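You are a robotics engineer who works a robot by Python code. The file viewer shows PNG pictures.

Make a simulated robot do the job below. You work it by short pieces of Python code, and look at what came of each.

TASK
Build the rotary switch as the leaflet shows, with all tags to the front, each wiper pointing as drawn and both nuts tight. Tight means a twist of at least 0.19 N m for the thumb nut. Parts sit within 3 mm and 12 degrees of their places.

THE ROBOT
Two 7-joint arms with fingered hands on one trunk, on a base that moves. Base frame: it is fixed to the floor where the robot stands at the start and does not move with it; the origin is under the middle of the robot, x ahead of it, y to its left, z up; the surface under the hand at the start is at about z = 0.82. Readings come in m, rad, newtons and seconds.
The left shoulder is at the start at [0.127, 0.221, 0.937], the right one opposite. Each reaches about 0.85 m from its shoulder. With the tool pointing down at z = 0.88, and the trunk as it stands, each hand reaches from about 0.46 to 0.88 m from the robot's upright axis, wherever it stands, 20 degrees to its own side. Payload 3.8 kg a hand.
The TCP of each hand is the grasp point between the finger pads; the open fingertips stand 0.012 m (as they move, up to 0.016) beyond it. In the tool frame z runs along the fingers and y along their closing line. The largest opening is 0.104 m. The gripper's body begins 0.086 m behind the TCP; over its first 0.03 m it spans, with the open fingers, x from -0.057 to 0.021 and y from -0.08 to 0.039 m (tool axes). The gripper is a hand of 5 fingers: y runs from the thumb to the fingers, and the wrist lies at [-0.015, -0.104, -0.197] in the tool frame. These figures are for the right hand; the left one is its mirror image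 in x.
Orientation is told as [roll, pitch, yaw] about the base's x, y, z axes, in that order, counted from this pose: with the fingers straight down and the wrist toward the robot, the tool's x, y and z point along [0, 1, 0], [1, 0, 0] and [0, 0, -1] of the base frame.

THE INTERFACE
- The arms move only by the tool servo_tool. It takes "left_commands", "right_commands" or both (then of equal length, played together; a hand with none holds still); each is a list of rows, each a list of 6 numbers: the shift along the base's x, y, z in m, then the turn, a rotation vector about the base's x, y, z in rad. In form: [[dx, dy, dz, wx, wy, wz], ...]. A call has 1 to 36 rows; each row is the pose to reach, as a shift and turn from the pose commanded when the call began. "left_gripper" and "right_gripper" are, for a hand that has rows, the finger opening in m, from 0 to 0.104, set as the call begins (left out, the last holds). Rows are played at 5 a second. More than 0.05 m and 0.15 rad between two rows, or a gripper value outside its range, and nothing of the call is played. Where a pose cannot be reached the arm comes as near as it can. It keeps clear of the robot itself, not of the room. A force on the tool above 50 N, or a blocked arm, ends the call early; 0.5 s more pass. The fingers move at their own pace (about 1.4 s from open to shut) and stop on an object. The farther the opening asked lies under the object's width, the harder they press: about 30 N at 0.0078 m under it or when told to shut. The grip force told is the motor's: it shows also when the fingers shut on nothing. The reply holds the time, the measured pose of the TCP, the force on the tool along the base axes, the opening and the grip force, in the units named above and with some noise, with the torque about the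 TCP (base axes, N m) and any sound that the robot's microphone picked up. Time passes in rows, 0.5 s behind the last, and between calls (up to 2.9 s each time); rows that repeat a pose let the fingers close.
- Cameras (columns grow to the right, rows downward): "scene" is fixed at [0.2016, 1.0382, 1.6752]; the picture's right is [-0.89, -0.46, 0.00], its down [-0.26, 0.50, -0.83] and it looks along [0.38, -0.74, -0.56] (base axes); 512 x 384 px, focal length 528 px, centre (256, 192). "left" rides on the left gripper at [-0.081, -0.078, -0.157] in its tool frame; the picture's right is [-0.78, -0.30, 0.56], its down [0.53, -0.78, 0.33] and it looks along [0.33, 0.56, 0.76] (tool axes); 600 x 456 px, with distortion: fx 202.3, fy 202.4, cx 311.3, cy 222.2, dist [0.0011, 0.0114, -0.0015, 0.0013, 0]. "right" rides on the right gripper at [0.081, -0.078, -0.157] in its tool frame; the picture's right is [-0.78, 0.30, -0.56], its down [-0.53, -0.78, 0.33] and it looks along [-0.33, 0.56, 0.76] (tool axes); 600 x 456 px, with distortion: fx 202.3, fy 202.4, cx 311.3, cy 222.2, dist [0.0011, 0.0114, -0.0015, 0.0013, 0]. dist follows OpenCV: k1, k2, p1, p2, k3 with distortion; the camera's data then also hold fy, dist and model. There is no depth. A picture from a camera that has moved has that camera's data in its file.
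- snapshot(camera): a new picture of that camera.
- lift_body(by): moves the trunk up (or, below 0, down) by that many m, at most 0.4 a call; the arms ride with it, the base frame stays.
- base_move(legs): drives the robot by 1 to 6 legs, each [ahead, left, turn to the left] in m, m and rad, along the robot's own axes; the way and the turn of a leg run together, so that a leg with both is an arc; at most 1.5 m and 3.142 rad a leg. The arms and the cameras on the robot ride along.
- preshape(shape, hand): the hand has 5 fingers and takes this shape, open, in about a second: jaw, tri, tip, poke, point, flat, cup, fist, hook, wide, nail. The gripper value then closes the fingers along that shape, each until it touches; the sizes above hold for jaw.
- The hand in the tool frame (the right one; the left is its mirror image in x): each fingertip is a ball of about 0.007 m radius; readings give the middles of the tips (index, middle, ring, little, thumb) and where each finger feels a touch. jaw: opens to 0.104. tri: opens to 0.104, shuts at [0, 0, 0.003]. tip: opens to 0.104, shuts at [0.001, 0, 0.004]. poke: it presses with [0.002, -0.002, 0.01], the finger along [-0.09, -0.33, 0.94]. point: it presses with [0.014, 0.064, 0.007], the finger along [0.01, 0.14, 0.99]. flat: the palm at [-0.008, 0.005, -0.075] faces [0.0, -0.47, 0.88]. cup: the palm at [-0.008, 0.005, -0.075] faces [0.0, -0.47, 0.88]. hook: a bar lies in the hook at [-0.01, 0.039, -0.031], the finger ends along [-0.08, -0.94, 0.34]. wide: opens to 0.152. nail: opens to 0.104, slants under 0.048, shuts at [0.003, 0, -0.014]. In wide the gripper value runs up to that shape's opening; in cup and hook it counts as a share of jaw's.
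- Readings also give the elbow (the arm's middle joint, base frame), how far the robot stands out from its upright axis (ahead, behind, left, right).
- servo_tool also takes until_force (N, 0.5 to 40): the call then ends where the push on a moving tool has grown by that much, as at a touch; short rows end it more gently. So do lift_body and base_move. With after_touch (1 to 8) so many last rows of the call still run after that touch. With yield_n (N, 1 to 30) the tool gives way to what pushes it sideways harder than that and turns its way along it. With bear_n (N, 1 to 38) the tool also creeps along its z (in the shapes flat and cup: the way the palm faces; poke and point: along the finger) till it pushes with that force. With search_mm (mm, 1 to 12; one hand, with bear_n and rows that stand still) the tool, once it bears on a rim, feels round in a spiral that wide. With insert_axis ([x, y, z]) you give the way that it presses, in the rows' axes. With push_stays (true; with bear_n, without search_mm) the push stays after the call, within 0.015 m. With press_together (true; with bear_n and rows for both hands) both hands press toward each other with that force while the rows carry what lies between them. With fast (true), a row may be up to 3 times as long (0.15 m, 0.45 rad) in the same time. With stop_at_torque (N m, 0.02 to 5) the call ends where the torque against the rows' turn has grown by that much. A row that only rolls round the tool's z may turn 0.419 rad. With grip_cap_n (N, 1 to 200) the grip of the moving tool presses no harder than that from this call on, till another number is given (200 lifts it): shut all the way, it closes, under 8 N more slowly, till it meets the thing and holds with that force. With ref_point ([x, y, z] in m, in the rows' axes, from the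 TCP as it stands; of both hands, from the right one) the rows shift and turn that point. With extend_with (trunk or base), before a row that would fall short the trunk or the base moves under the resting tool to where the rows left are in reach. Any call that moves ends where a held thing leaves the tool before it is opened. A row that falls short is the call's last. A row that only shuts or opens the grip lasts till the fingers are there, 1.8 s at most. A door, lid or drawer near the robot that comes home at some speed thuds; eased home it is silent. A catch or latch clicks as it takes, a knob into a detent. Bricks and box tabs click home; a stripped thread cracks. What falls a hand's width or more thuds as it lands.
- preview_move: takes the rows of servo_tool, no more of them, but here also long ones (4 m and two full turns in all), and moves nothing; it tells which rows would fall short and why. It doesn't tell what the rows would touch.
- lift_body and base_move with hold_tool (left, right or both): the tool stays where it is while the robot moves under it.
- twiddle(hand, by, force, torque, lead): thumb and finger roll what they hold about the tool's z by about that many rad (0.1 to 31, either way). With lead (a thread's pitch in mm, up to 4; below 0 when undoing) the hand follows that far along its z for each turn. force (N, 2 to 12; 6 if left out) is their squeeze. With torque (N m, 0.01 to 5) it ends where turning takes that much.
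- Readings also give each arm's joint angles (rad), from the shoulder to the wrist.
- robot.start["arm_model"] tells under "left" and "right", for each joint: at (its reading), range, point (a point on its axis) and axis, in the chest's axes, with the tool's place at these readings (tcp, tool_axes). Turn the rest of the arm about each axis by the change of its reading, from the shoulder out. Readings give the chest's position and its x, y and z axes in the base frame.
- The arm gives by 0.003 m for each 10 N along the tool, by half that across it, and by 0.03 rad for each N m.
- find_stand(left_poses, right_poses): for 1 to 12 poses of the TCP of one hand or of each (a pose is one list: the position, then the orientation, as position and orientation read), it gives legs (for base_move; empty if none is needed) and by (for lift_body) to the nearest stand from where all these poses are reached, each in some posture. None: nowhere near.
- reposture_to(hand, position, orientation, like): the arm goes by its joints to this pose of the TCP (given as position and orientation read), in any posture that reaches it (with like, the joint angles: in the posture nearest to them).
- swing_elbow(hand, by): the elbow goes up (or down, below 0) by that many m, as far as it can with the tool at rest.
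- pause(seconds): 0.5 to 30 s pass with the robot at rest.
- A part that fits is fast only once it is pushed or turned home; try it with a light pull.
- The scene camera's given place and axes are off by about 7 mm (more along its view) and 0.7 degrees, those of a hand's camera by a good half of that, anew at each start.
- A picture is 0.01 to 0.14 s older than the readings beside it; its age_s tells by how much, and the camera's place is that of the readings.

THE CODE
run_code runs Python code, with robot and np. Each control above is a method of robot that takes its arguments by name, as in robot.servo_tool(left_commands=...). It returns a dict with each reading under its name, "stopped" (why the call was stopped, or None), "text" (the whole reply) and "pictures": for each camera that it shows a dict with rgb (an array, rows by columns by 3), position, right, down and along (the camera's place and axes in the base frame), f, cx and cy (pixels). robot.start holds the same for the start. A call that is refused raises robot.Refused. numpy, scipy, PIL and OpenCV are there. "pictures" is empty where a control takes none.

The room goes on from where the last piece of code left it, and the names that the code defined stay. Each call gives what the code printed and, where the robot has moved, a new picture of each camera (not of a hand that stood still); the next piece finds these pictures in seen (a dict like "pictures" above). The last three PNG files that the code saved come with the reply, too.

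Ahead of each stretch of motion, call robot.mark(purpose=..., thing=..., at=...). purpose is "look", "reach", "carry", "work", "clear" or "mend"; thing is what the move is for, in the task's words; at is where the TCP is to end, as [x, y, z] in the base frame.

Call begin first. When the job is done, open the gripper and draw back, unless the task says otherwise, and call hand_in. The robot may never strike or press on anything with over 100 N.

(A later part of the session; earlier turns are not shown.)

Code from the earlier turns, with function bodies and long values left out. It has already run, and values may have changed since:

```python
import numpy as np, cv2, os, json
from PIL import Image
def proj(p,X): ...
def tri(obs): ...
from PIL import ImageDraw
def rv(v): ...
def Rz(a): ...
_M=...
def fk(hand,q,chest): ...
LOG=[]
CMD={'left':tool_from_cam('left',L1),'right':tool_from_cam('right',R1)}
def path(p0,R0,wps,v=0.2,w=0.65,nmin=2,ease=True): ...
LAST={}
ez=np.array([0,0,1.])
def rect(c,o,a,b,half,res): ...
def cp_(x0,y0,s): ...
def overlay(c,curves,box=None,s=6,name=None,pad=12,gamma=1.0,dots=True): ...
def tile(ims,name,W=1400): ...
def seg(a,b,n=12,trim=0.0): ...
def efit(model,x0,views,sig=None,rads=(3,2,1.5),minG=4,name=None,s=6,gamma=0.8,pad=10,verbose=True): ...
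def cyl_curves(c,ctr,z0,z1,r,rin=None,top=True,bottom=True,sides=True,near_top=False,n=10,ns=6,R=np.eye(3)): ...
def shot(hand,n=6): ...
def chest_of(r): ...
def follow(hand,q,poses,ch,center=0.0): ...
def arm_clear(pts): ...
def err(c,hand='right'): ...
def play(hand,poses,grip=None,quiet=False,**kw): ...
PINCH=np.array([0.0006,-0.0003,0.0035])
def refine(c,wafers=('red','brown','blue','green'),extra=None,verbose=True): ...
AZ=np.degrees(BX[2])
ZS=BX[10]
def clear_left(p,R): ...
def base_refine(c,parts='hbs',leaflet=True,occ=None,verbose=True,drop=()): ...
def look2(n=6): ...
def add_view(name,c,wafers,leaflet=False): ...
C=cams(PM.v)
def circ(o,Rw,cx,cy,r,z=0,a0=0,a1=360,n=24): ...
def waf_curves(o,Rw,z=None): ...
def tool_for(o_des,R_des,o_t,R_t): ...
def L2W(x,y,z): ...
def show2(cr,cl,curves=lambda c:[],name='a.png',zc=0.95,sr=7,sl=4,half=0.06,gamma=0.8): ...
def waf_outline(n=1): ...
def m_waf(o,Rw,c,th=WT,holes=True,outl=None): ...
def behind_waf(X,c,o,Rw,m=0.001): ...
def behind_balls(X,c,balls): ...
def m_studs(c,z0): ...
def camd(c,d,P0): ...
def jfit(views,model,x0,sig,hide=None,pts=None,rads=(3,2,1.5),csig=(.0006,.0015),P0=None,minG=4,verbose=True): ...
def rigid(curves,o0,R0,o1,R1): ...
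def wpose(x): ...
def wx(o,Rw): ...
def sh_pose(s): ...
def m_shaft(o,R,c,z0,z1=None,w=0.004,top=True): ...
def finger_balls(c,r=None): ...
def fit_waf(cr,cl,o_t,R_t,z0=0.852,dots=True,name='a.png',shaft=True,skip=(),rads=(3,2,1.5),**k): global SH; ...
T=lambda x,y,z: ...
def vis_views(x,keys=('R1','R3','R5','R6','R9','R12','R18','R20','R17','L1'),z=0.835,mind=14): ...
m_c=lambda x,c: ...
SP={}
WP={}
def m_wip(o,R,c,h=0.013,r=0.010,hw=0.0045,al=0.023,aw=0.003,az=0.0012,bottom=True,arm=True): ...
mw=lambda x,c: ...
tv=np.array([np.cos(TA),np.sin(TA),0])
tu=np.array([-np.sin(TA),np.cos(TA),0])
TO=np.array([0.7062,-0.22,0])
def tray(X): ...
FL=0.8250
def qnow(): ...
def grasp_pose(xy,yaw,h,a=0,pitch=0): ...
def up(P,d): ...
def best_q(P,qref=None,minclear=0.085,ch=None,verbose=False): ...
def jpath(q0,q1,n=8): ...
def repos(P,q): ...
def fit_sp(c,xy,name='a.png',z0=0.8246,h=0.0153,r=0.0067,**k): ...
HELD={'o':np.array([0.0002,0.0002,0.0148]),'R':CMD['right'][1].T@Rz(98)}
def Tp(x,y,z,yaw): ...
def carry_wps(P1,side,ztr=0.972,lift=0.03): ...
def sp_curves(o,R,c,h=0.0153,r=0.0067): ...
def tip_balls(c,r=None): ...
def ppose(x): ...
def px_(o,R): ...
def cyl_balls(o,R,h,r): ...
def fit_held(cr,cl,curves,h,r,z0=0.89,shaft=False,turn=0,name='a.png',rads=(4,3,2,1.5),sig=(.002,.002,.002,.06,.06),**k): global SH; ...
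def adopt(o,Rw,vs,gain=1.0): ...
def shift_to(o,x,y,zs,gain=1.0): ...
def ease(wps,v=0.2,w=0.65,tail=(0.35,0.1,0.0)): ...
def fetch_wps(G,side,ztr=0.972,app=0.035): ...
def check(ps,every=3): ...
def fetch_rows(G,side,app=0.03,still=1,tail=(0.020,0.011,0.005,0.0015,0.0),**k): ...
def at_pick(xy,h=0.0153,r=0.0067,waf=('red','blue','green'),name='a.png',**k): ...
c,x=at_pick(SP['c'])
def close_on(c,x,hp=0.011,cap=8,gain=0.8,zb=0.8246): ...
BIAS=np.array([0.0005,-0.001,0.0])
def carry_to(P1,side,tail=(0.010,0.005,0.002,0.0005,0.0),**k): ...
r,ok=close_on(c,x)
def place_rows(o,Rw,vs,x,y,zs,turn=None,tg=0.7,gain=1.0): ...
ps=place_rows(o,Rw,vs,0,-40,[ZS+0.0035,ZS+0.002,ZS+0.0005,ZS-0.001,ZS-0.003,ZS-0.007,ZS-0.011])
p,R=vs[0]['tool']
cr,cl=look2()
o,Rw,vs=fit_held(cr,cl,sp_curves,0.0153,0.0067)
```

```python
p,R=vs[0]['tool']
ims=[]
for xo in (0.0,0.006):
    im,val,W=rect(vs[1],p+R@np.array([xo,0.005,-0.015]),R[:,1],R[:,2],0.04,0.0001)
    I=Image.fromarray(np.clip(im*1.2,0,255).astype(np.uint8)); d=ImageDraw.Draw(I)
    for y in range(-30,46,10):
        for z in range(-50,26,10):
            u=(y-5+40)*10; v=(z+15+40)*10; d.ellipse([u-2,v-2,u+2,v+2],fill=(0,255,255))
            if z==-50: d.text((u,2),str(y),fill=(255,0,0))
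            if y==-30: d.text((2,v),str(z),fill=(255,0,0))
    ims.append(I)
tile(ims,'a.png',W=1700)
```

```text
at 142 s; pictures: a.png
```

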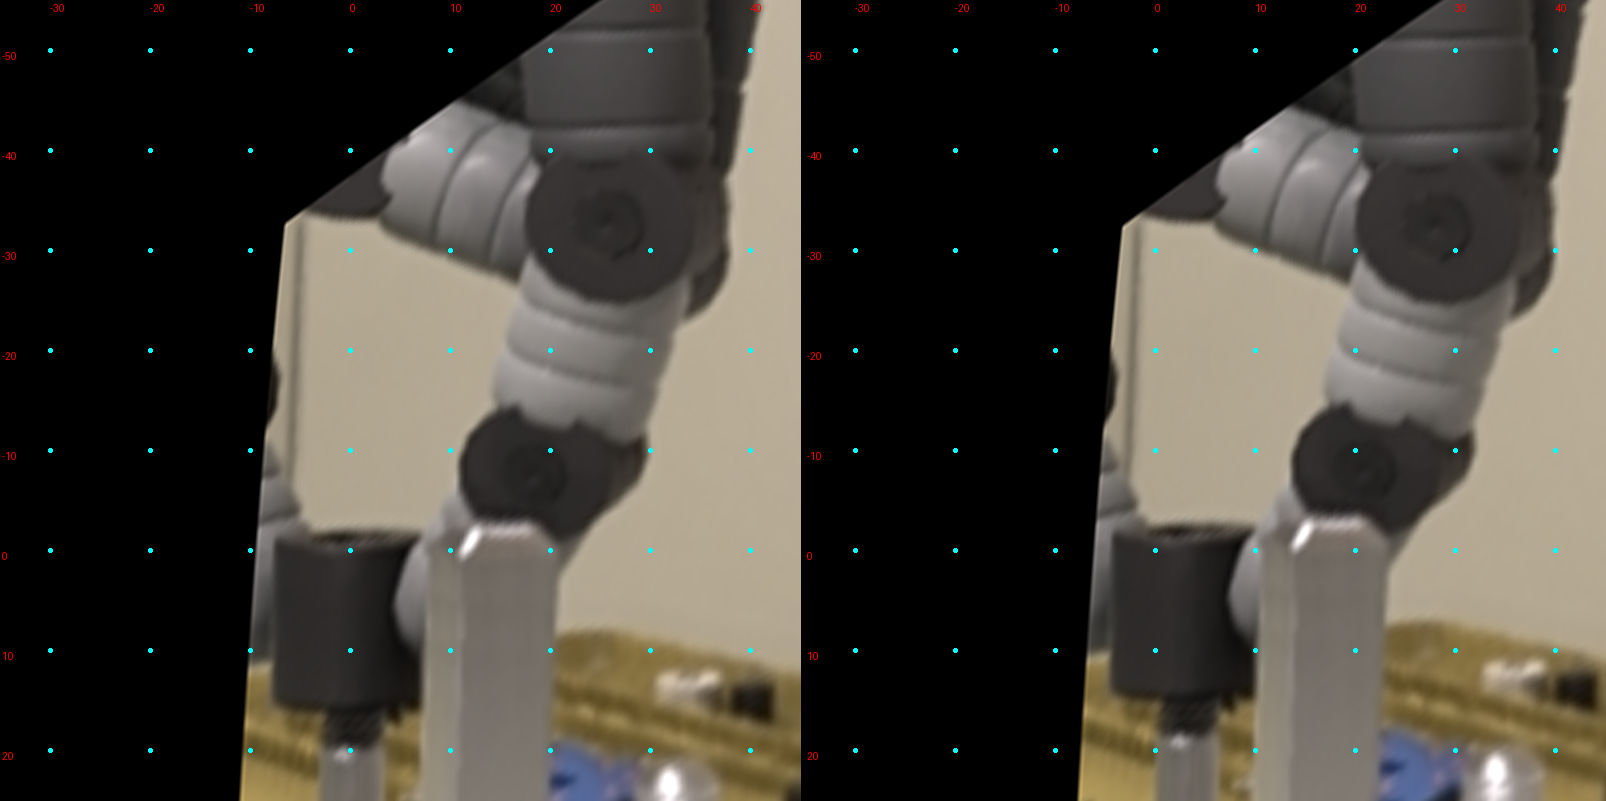

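```python
def plan_chain(legs,q=None):
    q=qnow() if q is None else q; ch=chest_of(LOG[-1]); rg=_M['right'][5]
    for ps in legs:
        o_=follow('right',q,ps,ch); q=o_[-1][0]
        print('rows',len(ps),'min clear %.3f'%min(arm_clear(x[2]) for x in o_),'min margin %.2f'%min(np.minimum(x[0]-rg[:,0],rg[:,1]-x[0]).min() for x in o_),'max err %.4f'%max(x[1] for x in o_),'end q',q.round(2),'elbow',o_[-1][2][3].round(2),'wrist',o_[-1][2][5].round(2))
    return q
save=CMD['right']
for yw_,a in ((88,-35),(88,-40),(95,-40)):
    CMD['right']=save
    G=grasp_pose(WP['4'],yw_,0.011,a=a); l1=fetch_rows(G,-1)
    CMD['right']=G; HELD['o']=G[1].T@(np.r_[WP['4'][:2],FL]-G[0]); HELD['R']=G[1].T@Rz(-70)
    P1=Tp(0,0,0.962,AZ-90); l2=carry_to(P1,0)
    print(yw_,a,clear_left(*P1)); plan_chain([l1,l2])
CMD['right']=save
```

```text
88 -35 0.09
rows 23 min clear 0.067 min margin 0.36 max err 0.0001 end q [ 2.1   0.8  -1.45  0.77  2.08 -1.12 -1.69] elbow [ 0.58 -0.34  0.95] wrist [ 0.91 -0.33  1.01]
rows 22 min clear 0.073 min margin 0.27 max err 0.0001 end q [ 2.68  0.51 -1.52  2.    1.59 -1.1   0.1 ] elbow [ 0.56 -0.27  1.1 ] wrist [0.53 0.05 1.15]
88 -40 0.087
rows 23 min clear 0.062 min margin 0.36 max err 0.0001 end q [ 2.08  0.89 -1.46  0.92  2.08 -1.   -1.7 ] elbow [ 0.57 -0.37  0.95] wrist [ 0.89 -0.33  1.  ]
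rows 22 min clear 0.068 min margin 0.26 max err 0.0001 end q [ 2.69  0.51 -1.52  2.05  1.5  -1.1   0.15] elbow [ 0.55 -0.27  1.1 ] wrist [0.52 0.05 1.14]
95 -40 0.085
rows 23 min clear 0.061 min margin 0.36 max err 0.0001 end q [ 2.07  0.82 -1.41  0.76  2.15 -1.14 -1.89] elbow [ 0.58 -0.35  0.95] wrist [ 0.91 -0.34  1.  ]
rows 22 min clear 0.067 min margin 0.30 max err 0.0001 end q [ 2.65  0.56 -1.5   2.06  1.55 -1.03 -0.01] elbow [ 0.56 -0.29  1.09] wrist [0.53 0.04 1.14]
at 142 s; pictures: none, as the robot has not moved
```

```python
G=grasp_pose(WP['4'],88,0.011,a=-35); uy=G[1][:,1]
H=(G[0]-0.0076*uy+[0,0,0.020],G[1])
ps=fetch_rows(H,-1,app=0.025,tail=(0.014,0.006,0.002,0.0)); check(ps)
robot.mark(purpose='reach',thing='wiper',at=G[0].round(4).tolist())
r=play('right',ps,grip=0.030)
c=shot('right',8); cr=refine(c,('red','blue','green')); err(cr)
WD=np.array([0.0131,0.0102,0.0044,0.023,0.003,0.0012])
ims=[]
overlay(cr,m_wip(np.r_[WP['4'][:2],0.8243],rv([0,0,WP['4'][3]]),cr,*WD)+m_c(np.r_[SP['h'][:2],0.8246,0.0153,0.0067],cr),s=10,pad=25,gamma=0.8,name='a.png')
```

```text
rows 22 min clear 0.074 min margin 0.36 max err 0.0001 end q [ 2.14  0.78 -1.44  0.71  2.08 -1.17 -1.7 ] elbow [ 0.58 -0.34  0.96]
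every row is in reach
t 147.9 p [1011.7 -232.6  858.3] cmd [1011.6 -233.8  859.2] F [0.4, 0.9, -0.2] T [0.01, 0.02, 0.0] w 0.0302 g 0.0 elb [ 0.59 -0.34  0.96]
    idx [-0.7 22.   4.7] thumb [  0.5 -23.4   3.3] touch None
refine n 8 [ 0.1  0.5 -0.8 -0.1  0.  -1.3] rms 0.13
pose err mm [-0.5  1.6  0. ] deg [-0.01  0.18 -0.28]
at 148 s; pictures: scene, right, a.png
```

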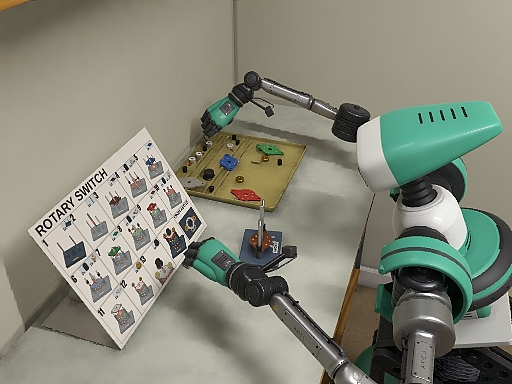

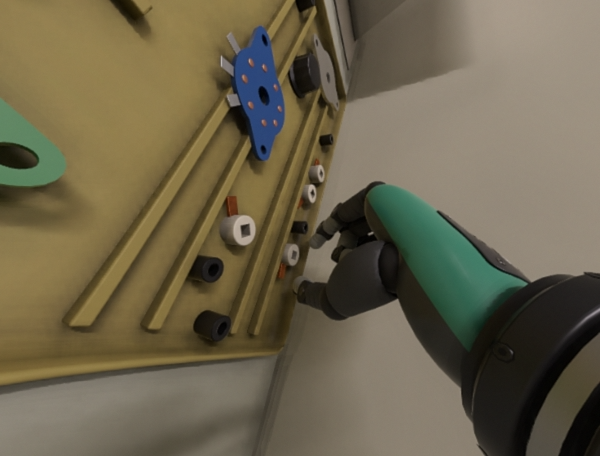

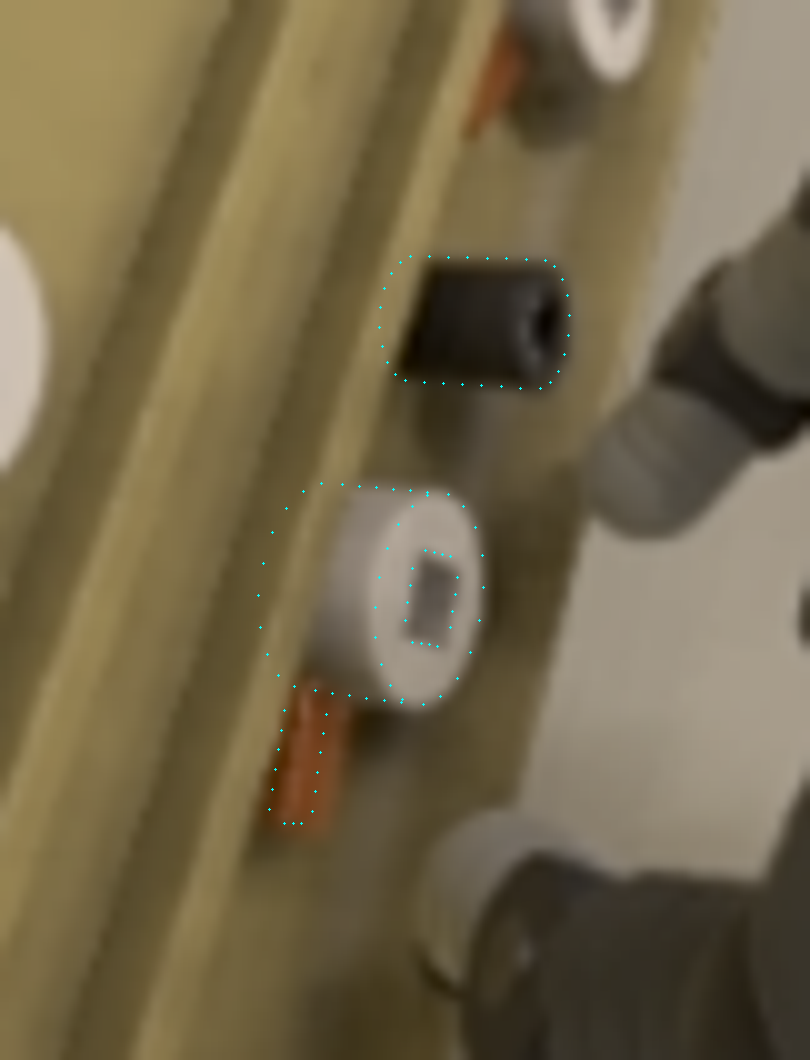

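```python
C['R21']=cr
W1o=np.r_[WP['1'][:2],0.8243]
ims=[]
for k in ('R21','R20','R5'):
    uv=proj(C[k],W1o+[0,0.006,0.005]); h_=32 if k!='R5' else 18; box=(int(uv[0]-h_),int(uv[1]-h_),int(uv[0]+h_),int(uv[1]+h_)); s=9 if k!='R5' else 16; print(k,box,s)
    ims.append(Image.fromarray((255*(np.clip(C[k]['f32'],0,255)/255)**0.8).astype(np.uint8)).crop(box).resize((2*h_*s,2*h_*s),Image.BICUBIC))
tile(ims,'a.png',W=1800)
```

```text
R21 (208, 190, 272, 254) 9
R20 (62, 62, 126, 126) 9
R5 (297, 128, 333, 164) 16
at 148 s; pictures: a.png
```

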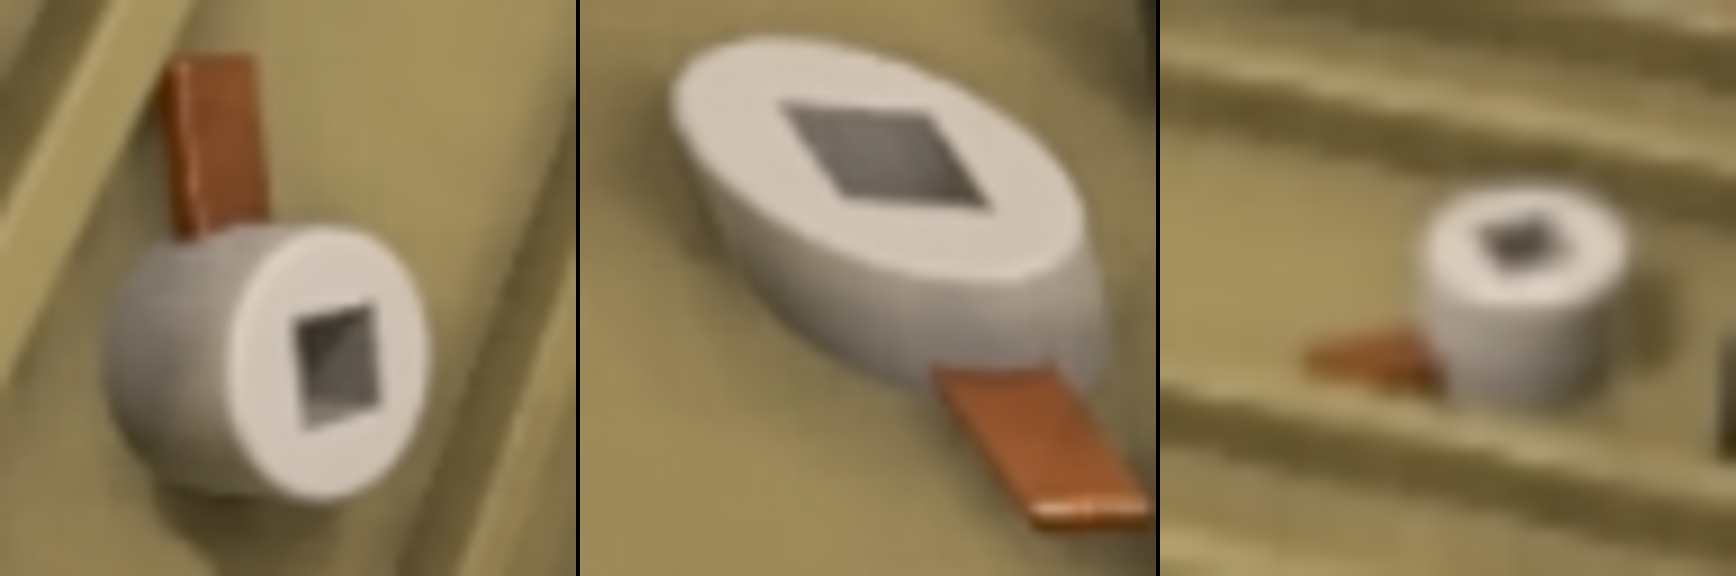

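```python
a_=cp_(208,190,9); b_=cp_(62,62,9)
f=lambda A,B:tri([(C['R21'],a_(*A)),(C['R20'],b_(B[0]-580,B[1]))])
for nm,A,B in (('tip back',(257,58),(1033,512)),('tip front',(181,60),(1147,508)),('root back',(270,222),(938,370)),('root front',(200,236),(1056,366)),
               ('h1',(375,302),(847,198)),('h2',(294,321),(992,212)),('h3',(303,432),(930,110)),('h4',(383,404),(778,101))):
    X,e=f(A,B); print(nm,((X-W1o)*1000).round(1),np.round(e,2))
```

```text
tip back [-13.7  18.6   4. ] [[-0.3 -0.3]
 [-0.4 -0.3]]
tip front [-18.8  13.5   4. ] [[-0.2 -0.2]
 [-0.3 -0.2]]
root back [-4.6  9.5  4. ] [[-0.1 -0.1]
 [-0.2 -0.2]]
root front [-9.6  4.2  4.3] [[-0.2 -0.1]
 [-0.2 -0.2]]
h1 [ 0.1  5.6 13.4] [[-0.2 -0.2]
 [-0.3 -0.3]]
h2 [-5.4 -0.2 13. ] [[-0.3 -0.2]
 [-0.4 -0.4]]
h3 [ 0.3 -6.3 13.4] [[-0.1 -0.1]
 [-0.1 -0.1]]
h4 [ 5.9 -0.1 13.3] [[-0.1 -0.1]
 [-0.2 -0.2]]
at 148 s; pictures: none, as the robot has not moved
```

```python
def m_wip(o,R,c,h=0.0132,r=0.0101,hw=0.0042,al=0.023,aw=0.0036,az=0.004,bottom=True,arm=True):
    v=R.T@(c['position']-o); hi=np.degrees(np.arctan2(v[2]-h,np.hypot(v[0],v[1])))>15
    out=cyl_curves(c,o,0,h,r,R=R,near_top=hi,bottom=bottom); P_=lambda a,b,z:o+R@np.array([a,b,z]); lo=az-0.0013
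    if hi:
        q=[(hw,hw),(-hw,hw),(-hw,-hw),(hw,-hw)]
        for i in range(4): out.append(seg(P_(*q[i],h),P_(*q[(i+1)%4],h),4,0.22))
    if arm:
        A=[seg(P_(r+.001,s*aw,lo if s*v[1]>0 else az),P_(al,s*aw,lo if s*v[1]>0 else az),7,0.08) for s in (1,-1)]+[seg(P_(al,-aw,lo if v[0]>al else az),P_(al,aw,lo if v[0]>al else az),4,0.22)]
        for q in A:
            d=(q-o)@R-v; hid=np.zeros(len(q),bool)
            for t in np.linspace(0.7,0.995,40):
                Y=v+t*d; hid|=(np.hypot(Y[:,0],Y[:,1])<r+.0005)&(Y[:,2]<h+.0005)
            if (~hid).sum()>=2: out.append(q[~hid])
    return out
def fit_wip(views,x0,name='a.png',bottom=True,rads=(3,2,1.5,1.2),sz=.0004):
    pose=lambda x:(np.array(x[:3]),rv([0,0,x[3]]))
    x=np.array(x0,float)
    for rad in rads:
        xr=x.copy(); x=efit(lambda x,c:rigid(m_wip(*pose(xr),c,bottom=bottom),*pose(xr),*pose(x)),np.r_[xr[:2],x0[2],xr[3]],views,[.003,.003,sz,.3],rads=(rad,),verbose=False)
    print('wiper',(x[:3]*1000).round(1),np.degrees(x[3]).round(1))
    ims=[overlay(c,m_wip(*pose(x),c,bottom=bottom),s=8,pad=8,gamma=0.8) for c in views]
    if isinstance(name,list): name.extend(ims)
    elif name: tile(ims,name,W=1700)
    return x
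ims=[]
WP['1']=fit_wip([C[k] for k in ('R21','R20','R18','R3')],np.r_[W1o,np.radians(135)],ims)
WP['4']=fit_wip([C[k] for k in ('R21','R5','R6','R1')],np.r_[WP['4'][:2],0.8243,np.radians(-70)],ims,bottom=False)
WP['3']=fit_wip([C[k] for k in ('R21','L1','R3','R1')],np.r_[WP['3'][:2],0.8243,np.radians(-108)],ims,bottom=False)
WP['2']=fit_wip([C[k] for k in ('R21','L1','R3','R1')],np.r_[WP['2'][:2],0.8243,np.radians(95)],ims,bottom=False)
tile(ims,'a.png',W=1700)
x4=fit_wip([cr],WP['4'],None,bottom=False,sz=0); xh=fit_sp(cr,SP['h'],bottom=False,name=None)
p,R=cr['tool']; Tt=np.array(LAST['r']['right_fingertips']); print('idx',p+R@Tt[0],'thumb',p+R@Tt[4]); print(tray(p+R@Tt[0]),tray(p+R@Tt[4]),tray(x4),tray(xh))
```

```text
wiper [ 945.2 -244.6  824.1] 136.2
wiper [1013.7 -226.5  823.9] -70.8
wiper [1005.2 -152.5  824.1] -114.8
wiper [1007.3 -116.5  824.1] 95.7
wiper [1013.4 -226.7  823.9] -79.6
[1010.9 -195.8  824.6   15.3    6.6] +- [0.3 0.2 0.  0.  0.1] rms 0.12
idx [ 1.0153 -0.2103  0.8558] thumb [ 1.0117 -0.2556  0.8563]
[-32.9205 307.4558] [-77.291  297.6786] [-48.8399 303.3201] [-17.906  305.1496]
at 148 s; pictures: a.png
```

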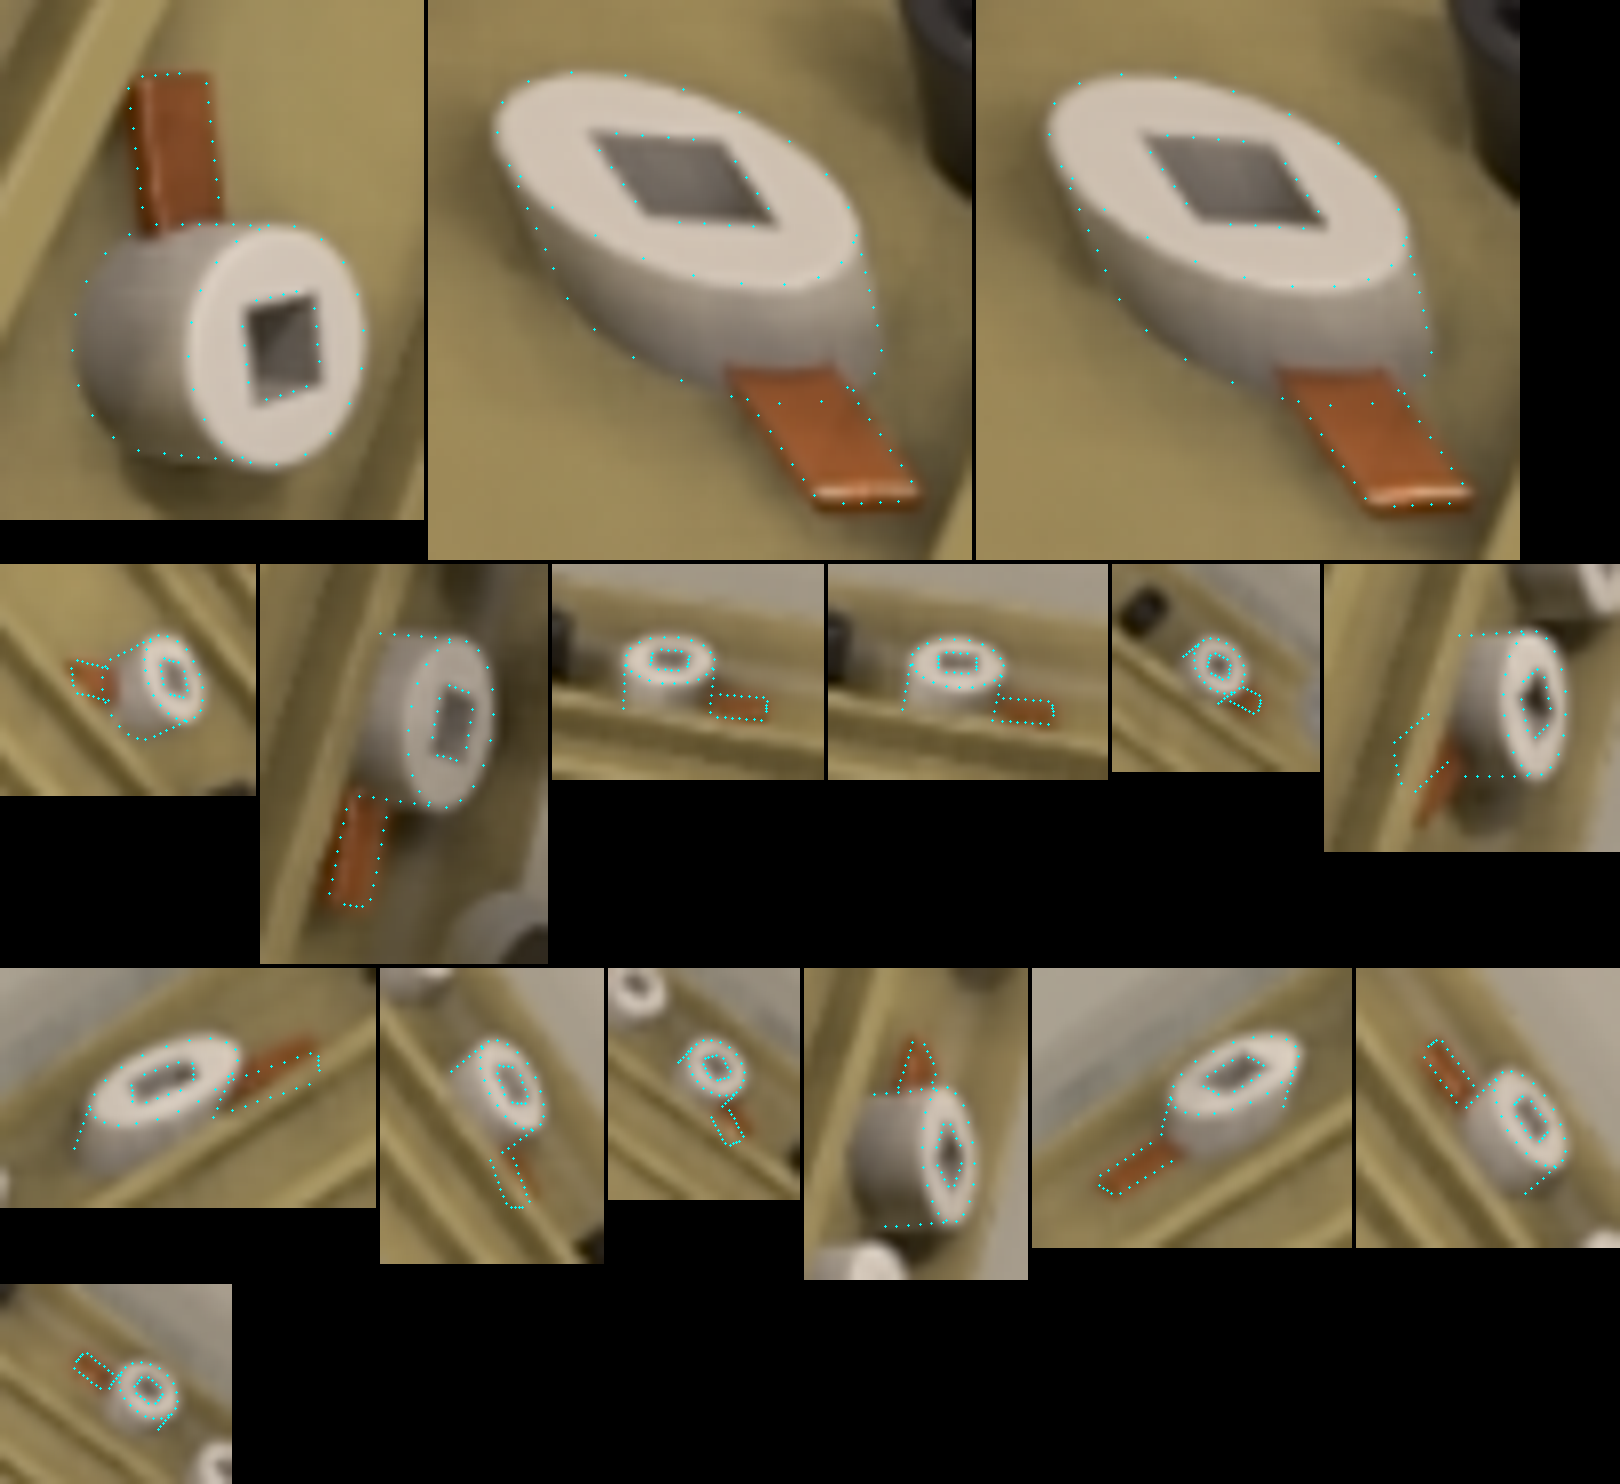

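```python
def T2W(u,v,h): return TO+tu*u/1000+tv*v/1000+np.array([0,0,0.8244+h/1000])
def idx_rows(c,pts,k=0):
    p,R=c['tool']; cur=p+R@np.array(LAST['r']['right_fingertips'][k]); return [(CMD['right'][0]+T2W(*q)-cur,CMD['right'][1]) for q in pts]
ps=idx_rows(cr,[(-33.5,305.7,25),(-33.6,305.5,19.5),(-33.8,305.5,17.6),(-36.5,305.5,17.4),(-39.5,305.5,17.4),(-42.5,305.5,17.4)])
r=play('right',ps,until_force=3)
c=shot('right',8); cr=refine(c,('red','blue','green')); err(cr)
ims=[]; x4=fit_wip([cr],np.r_[T2W(-57,303,0)[:2],0.8241,np.radians(-71)],ims,bottom=False,sz=0); xh=fit_sp(cr,SP['h'],bottom=False,name=ims); tile(ims,'a.png')
p,R=cr['tool']; Tt=np.array(LAST['r']['right_fingertips']); print('idx z',(p+R@Tt[0])[2]-0.8244,tray(p+R@Tt[0]),tray(p+R@Tt[4]),tray(x4),tray(xh))
```

```text
t 149.5 p [1011.8 -243.4  846.4] cmd [1011.  -243.6  845.2] F [0.7, -0.3, -0.3] T [0.03, -0.03, 0.02] w 0.0304 g 0.1 elb [ 0.58 -0.34  0.96]
    idx [-0.7 22.   4.7] thumb [  0.5 -23.4   3.3] touch None
refine n 8 [-0.9  1.1 -0.4 -0.   0.  -1.7] rms 0.2
pose err mm [-0.7  2.4  1.9] deg [ 0.01  0.06 -0.11]
wiper [1015.8 -233.   824.1] -77.4
[1011.8 -195.4  824.6   15.3    6.5] +- [0.4 0.3 0.  0.  0.1] rms 0.11
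idx z 0.01927154196441172 [-41.6397 305.345 ] [-86.038  295.6937] [-55.4166 304.8789] [-17.6262 306.0983]
at 150 s; pictures: scene, right, a.png
```

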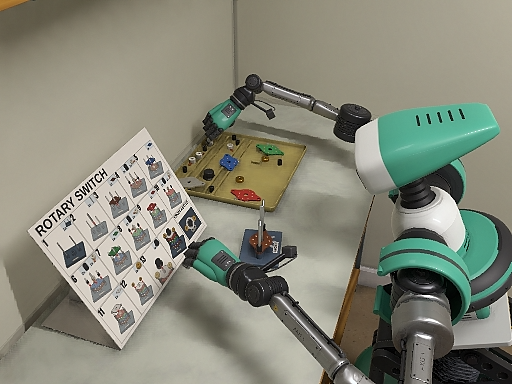

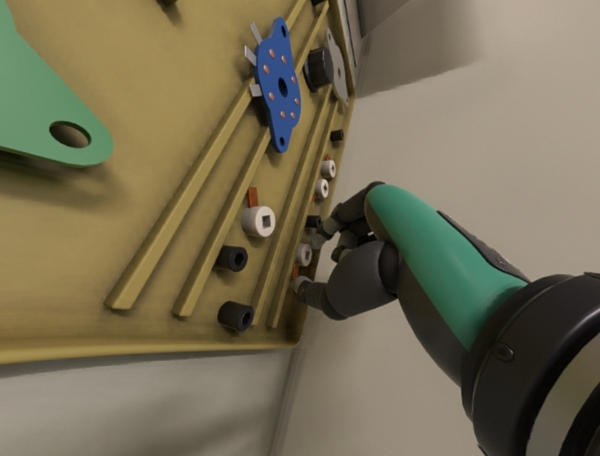

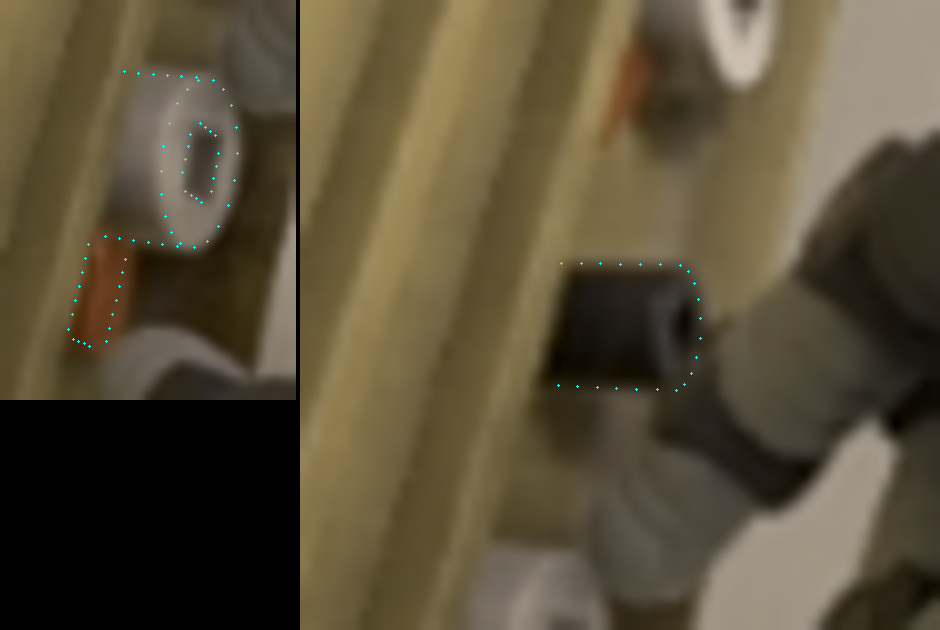

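```python
ps=idx_rows(cr,[(-38.5,307,19),(-35.8,308,17.5),(-35.2,308,14.5),(-35.2,308,12),(-35.2,308,11.2)])
r=play('right',ps,grip=0.025,until_force=2.5)
c=shot('right',8); cr=refine(c,('red','blue','green')); err(cr)
ims=[]; x4=fit_wip([cr],np.r_[x4[:3],np.radians(-71)],ims,bottom=False,sz=0); xh=fit_sp(cr,SP['h'],bottom=False,name=ims); tile(ims,'a.png')
p,R=cr['tool']; Tt=np.array(LAST['r']['right_fingertips']); print('z',(p+R@Tt[0])[2]-0.8244,(p+R@Tt[4])[2]-0.8244,tray(p+R@Tt[0]),tray(p+R@Tt[4]),tray(x4),tray(xh))
```

```text
t 151.0 p [1012.1 -237.7  836.6] cmd [1012.7 -236.8  837.1] F [0.0, 0.2, 0.6] T [0.0, 0.03, -0.02] w 0.0256 g 0.1 elb [ 0.58 -0.34  0.95]
    idx [-0.6 19.8  4.3] thumb [ -1.1 -21.3   3.2] touch [None, None, None, None, [0.0065, -0.023, 0.0025]]
refine n 8 [-0.8  1.7  0.1  0.3  0.6 -0.6] rms 0.17
pose err mm [-0.5  1.4  1. ] deg [-0.09  0.13 -0.12]
wiper [1016.2 -235.4  824.1] -76.1
[1012.6 -193.8  824.6   15.3    6.6] +- [0.7 0.5 0.  0.  0.2] rms 0.14
z 0.010528789851987796 0.011781748557174843 [-38.3485 307.3323] [-78.7814 299.9651] [-57.8763 304.9595] [-16.1396 307.0661]
at 151 s; pictures: scene, right, a.png
```

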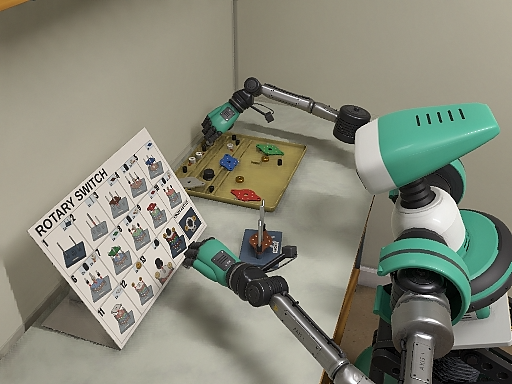

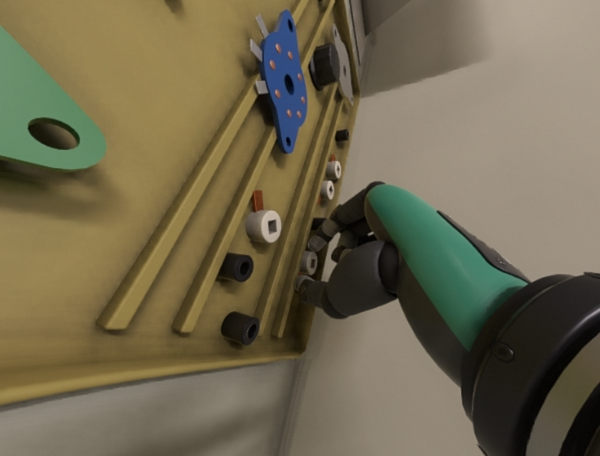

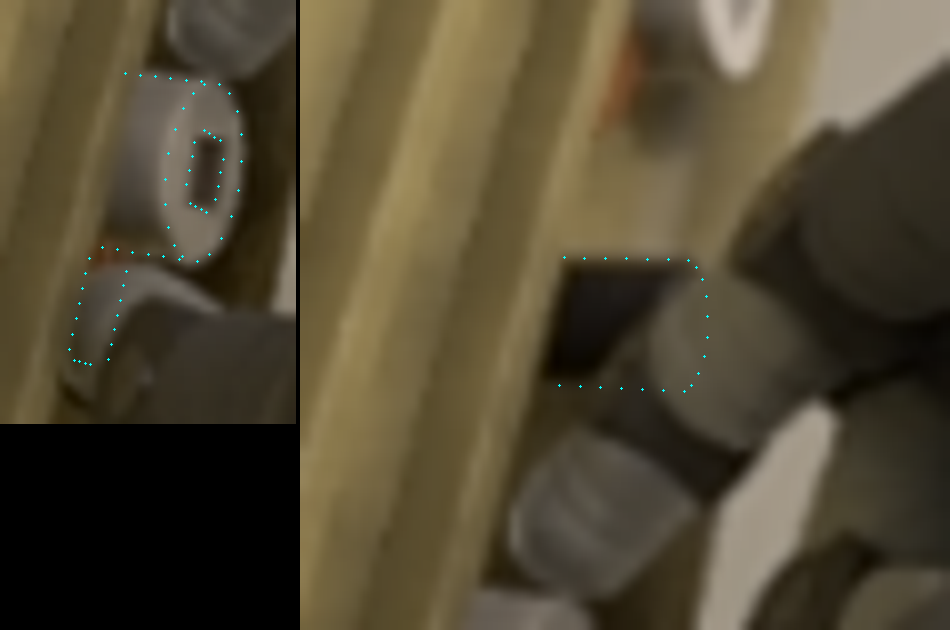

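```python
P=(CMD['right'][0]+tv*0.0006,CMD['right'][1])
r=play('right',[P],grip=0.0,grip_cap_n=8)
t=r['right_touch']
if t and t[0] is not None and t[4] is not None:
    robot.mark(purpose='carry',thing='wiper',at=up(P,0.035)[0].round(4).tolist())
    r=play('right',[up(P,d) for d in (0.004,0.012,0.024,0.035)])
c=shot('right',8); cr=refine(c,('red','blue','green'))
Image.fromarray((255*(np.clip(c['f32'],0,255)/255)**0.7).astype(np.uint8)).crop((260,200,370,320)).resize((990,1080),Image.BICUBIC).save('a.png')
```

```text
t 151.9 p [1012.9 -237.1  837.5] cmd [1013.3 -236.8  837.1] F [0.6, -0.1, -0.4] T [-0.05, 0.01, -0.02] w 0.0154 g 3.9 elb [ 0.58 -0.34  0.95]
    idx [-0.4 13.9  3.5] thumb [  0.3 -17.2   2.7] touch [[0.0013, 0.0091, 0.0043], None, None, None, [-0.0002, -0.0119, 0.0043]]
t 153.8 p [1014.6 -238.4  871.7] cmd [1013.3 -236.8  872.1] F [-0.4, -0.5, 0.1] T [0.01, 0.03, 0.0] w 0.018 g 3.5 elb [ 0.58 -0.33  0.97]
    idx [ 0.5 15.   3.7] thumb [  0.3 -17.2   2.7] touch [[0.0008, 0.0104, 0.004], None, None, None, [-0.0013, -0.0115, 0.0028]]
refine n 8 [-0.9  1.1 -0.2 -0.1  0.4 -0.4] rms 0.14
at 154 s; pictures: scene, right, a.png
```

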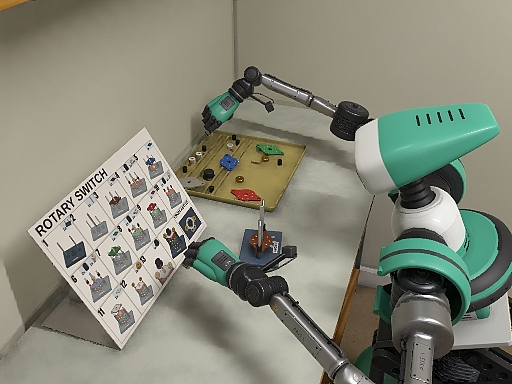

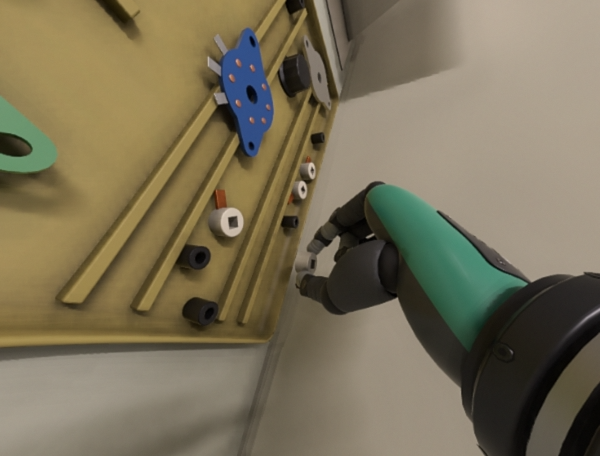

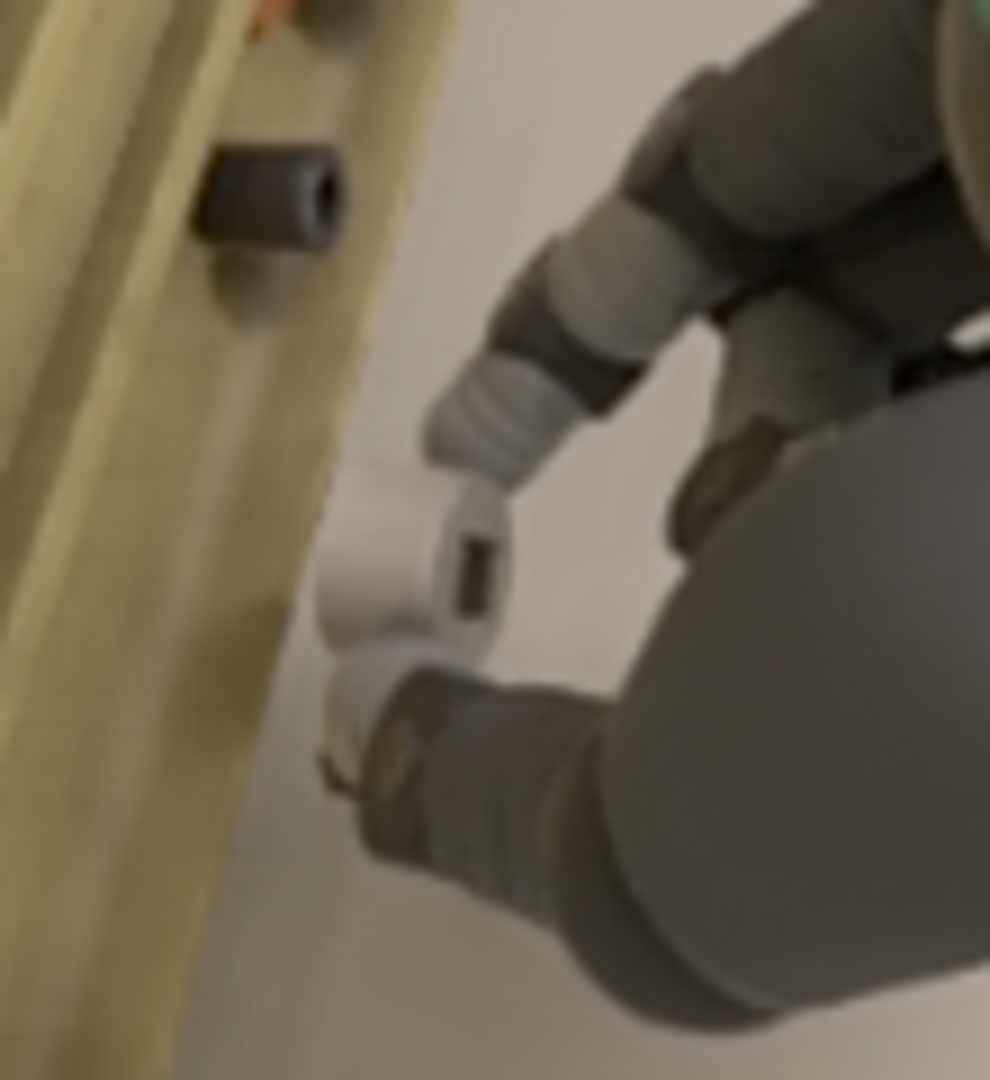

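```python
def fit_shaft(views,s0,z0=0.885,rads=(5,3,2,1.5),name='a.png',balls=None):
    def model(x,c,xr,_): return [('s',q) for q in m_studs(c,z0)]+[('h',q) for q in rigid(m_shaft(*sh_pose(xr),c,z0),*sh_pose(xr),*sh_pose(x))]
    x,v=jfit(views,model,s0,[.004,.004,.15,.0004],rads=rads,verbose=False,hide=(lambda x,c,t,q:behind_balls(q,c,balls)) if balls else None)
    print('shaft top',(x[:2]*1000).round(1),'turn',np.degrees(x[2]).round(1),'z',x[3].round(4))
    if name: tile([overlay(c,[q for t,q in model(x,c,x,c)],s=6 if c['hand']=='right' else 4,gamma=.8,pad=6) for c in v],name,W=1700)
    return x,v
cl=base_refine(shot('left',6))
SH,v_=fit_shaft([vs[0],cl],[0.002,-0.001,np.radians(-5),0.957])
```

```text
refine n 29 [ 1.1 -0.6  0.8  0.2 -0.2 -1.2] rms 0.07
shaft top [-0.4  0.2] turn -7.3 z 0.9562
at 154 s; pictures: a.png
```

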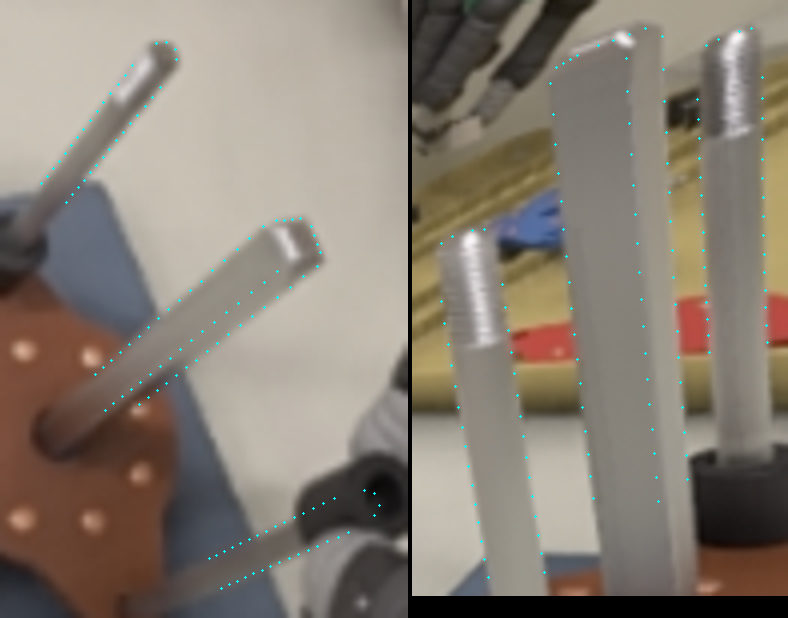

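```python
R=CMD['right'][1]; HELD['o']=np.array([0,-0.0007,0.0035])+R.T@np.array([0,0,-0.0108]); HELD['R']=R.T@Rz(-73)
P1=Tp(SH[0]*1000,SH[1]*1000,SH[3]+0.004,AZ-90+np.degrees(SH[2]))
def carry_hi(P1,side,tail=(0.010,0.005,0.002,0.0005,0.0),ztr=0.975):
    P1=(P1[0]-BIAS,P1[1]); wps=carry_wps(P1,side,ztr=ztr,lift=0.01)[2:-2]+[up(P1,0.014)]
    return path(*CMD['right'],wps,v=0.2,w=0.65)+[up(P1,d) for d in tail[1:]]
ps=carry_hi(P1,0); check(ps)
robot.mark(purpose='carry',thing='wiper',at=P1[0].round(4).tolist())
r=play('right',ps); cr,cl=look2()
wp_curves=lambda o,R,c:m_wip(o,R,c)
o,Rw,vs=fit_held(cr,cl,wp_curves,0.0132,0.0101,shaft=True,turn=0.15,z0=0.885)
```

```text
rows 21 min clear 0.077 min margin 0.28 max err 0.0001 end q [ 2.67  0.48 -1.5   2.01  1.54 -1.16  0.2 ] elbow [ 0.56 -0.27  1.1 ]
every row is in reach
t 158.2 p [633.3 152.3 974.5] cmd [633.5 152.6 973.9] F [0.5, -0.6, 0.6] T [-0.03, 0.02, -0.02] w 0.0206 g 3.5 elb [ 0.57 -0.26  1.09]
    idx [ 0.5 15.   3.7] thumb [ -0.3 -16.1   1.6] touch [[0.0016, 0.01, 0.0034], None, None, None, [-0.001, -0.0105, 0.0039]]
refine: no landmarks
refine n 29 [ 1.  -0.6  1.   0.3 -0.4 -1.3] rms 0.06
part mm [ -1.7   1.1 962. ] tilt/turn deg [   1.6    1.9 -100.9] shaft top [-0.4 -0.1] turn -5.9 z 0.9566
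in tool [ 5.7 -0.3 11.5]
pose err mm [-1.  -1.   0.9] deg [-0.1   0.11  0.25]
at 158 s; pictures: scene, right, a.png
```

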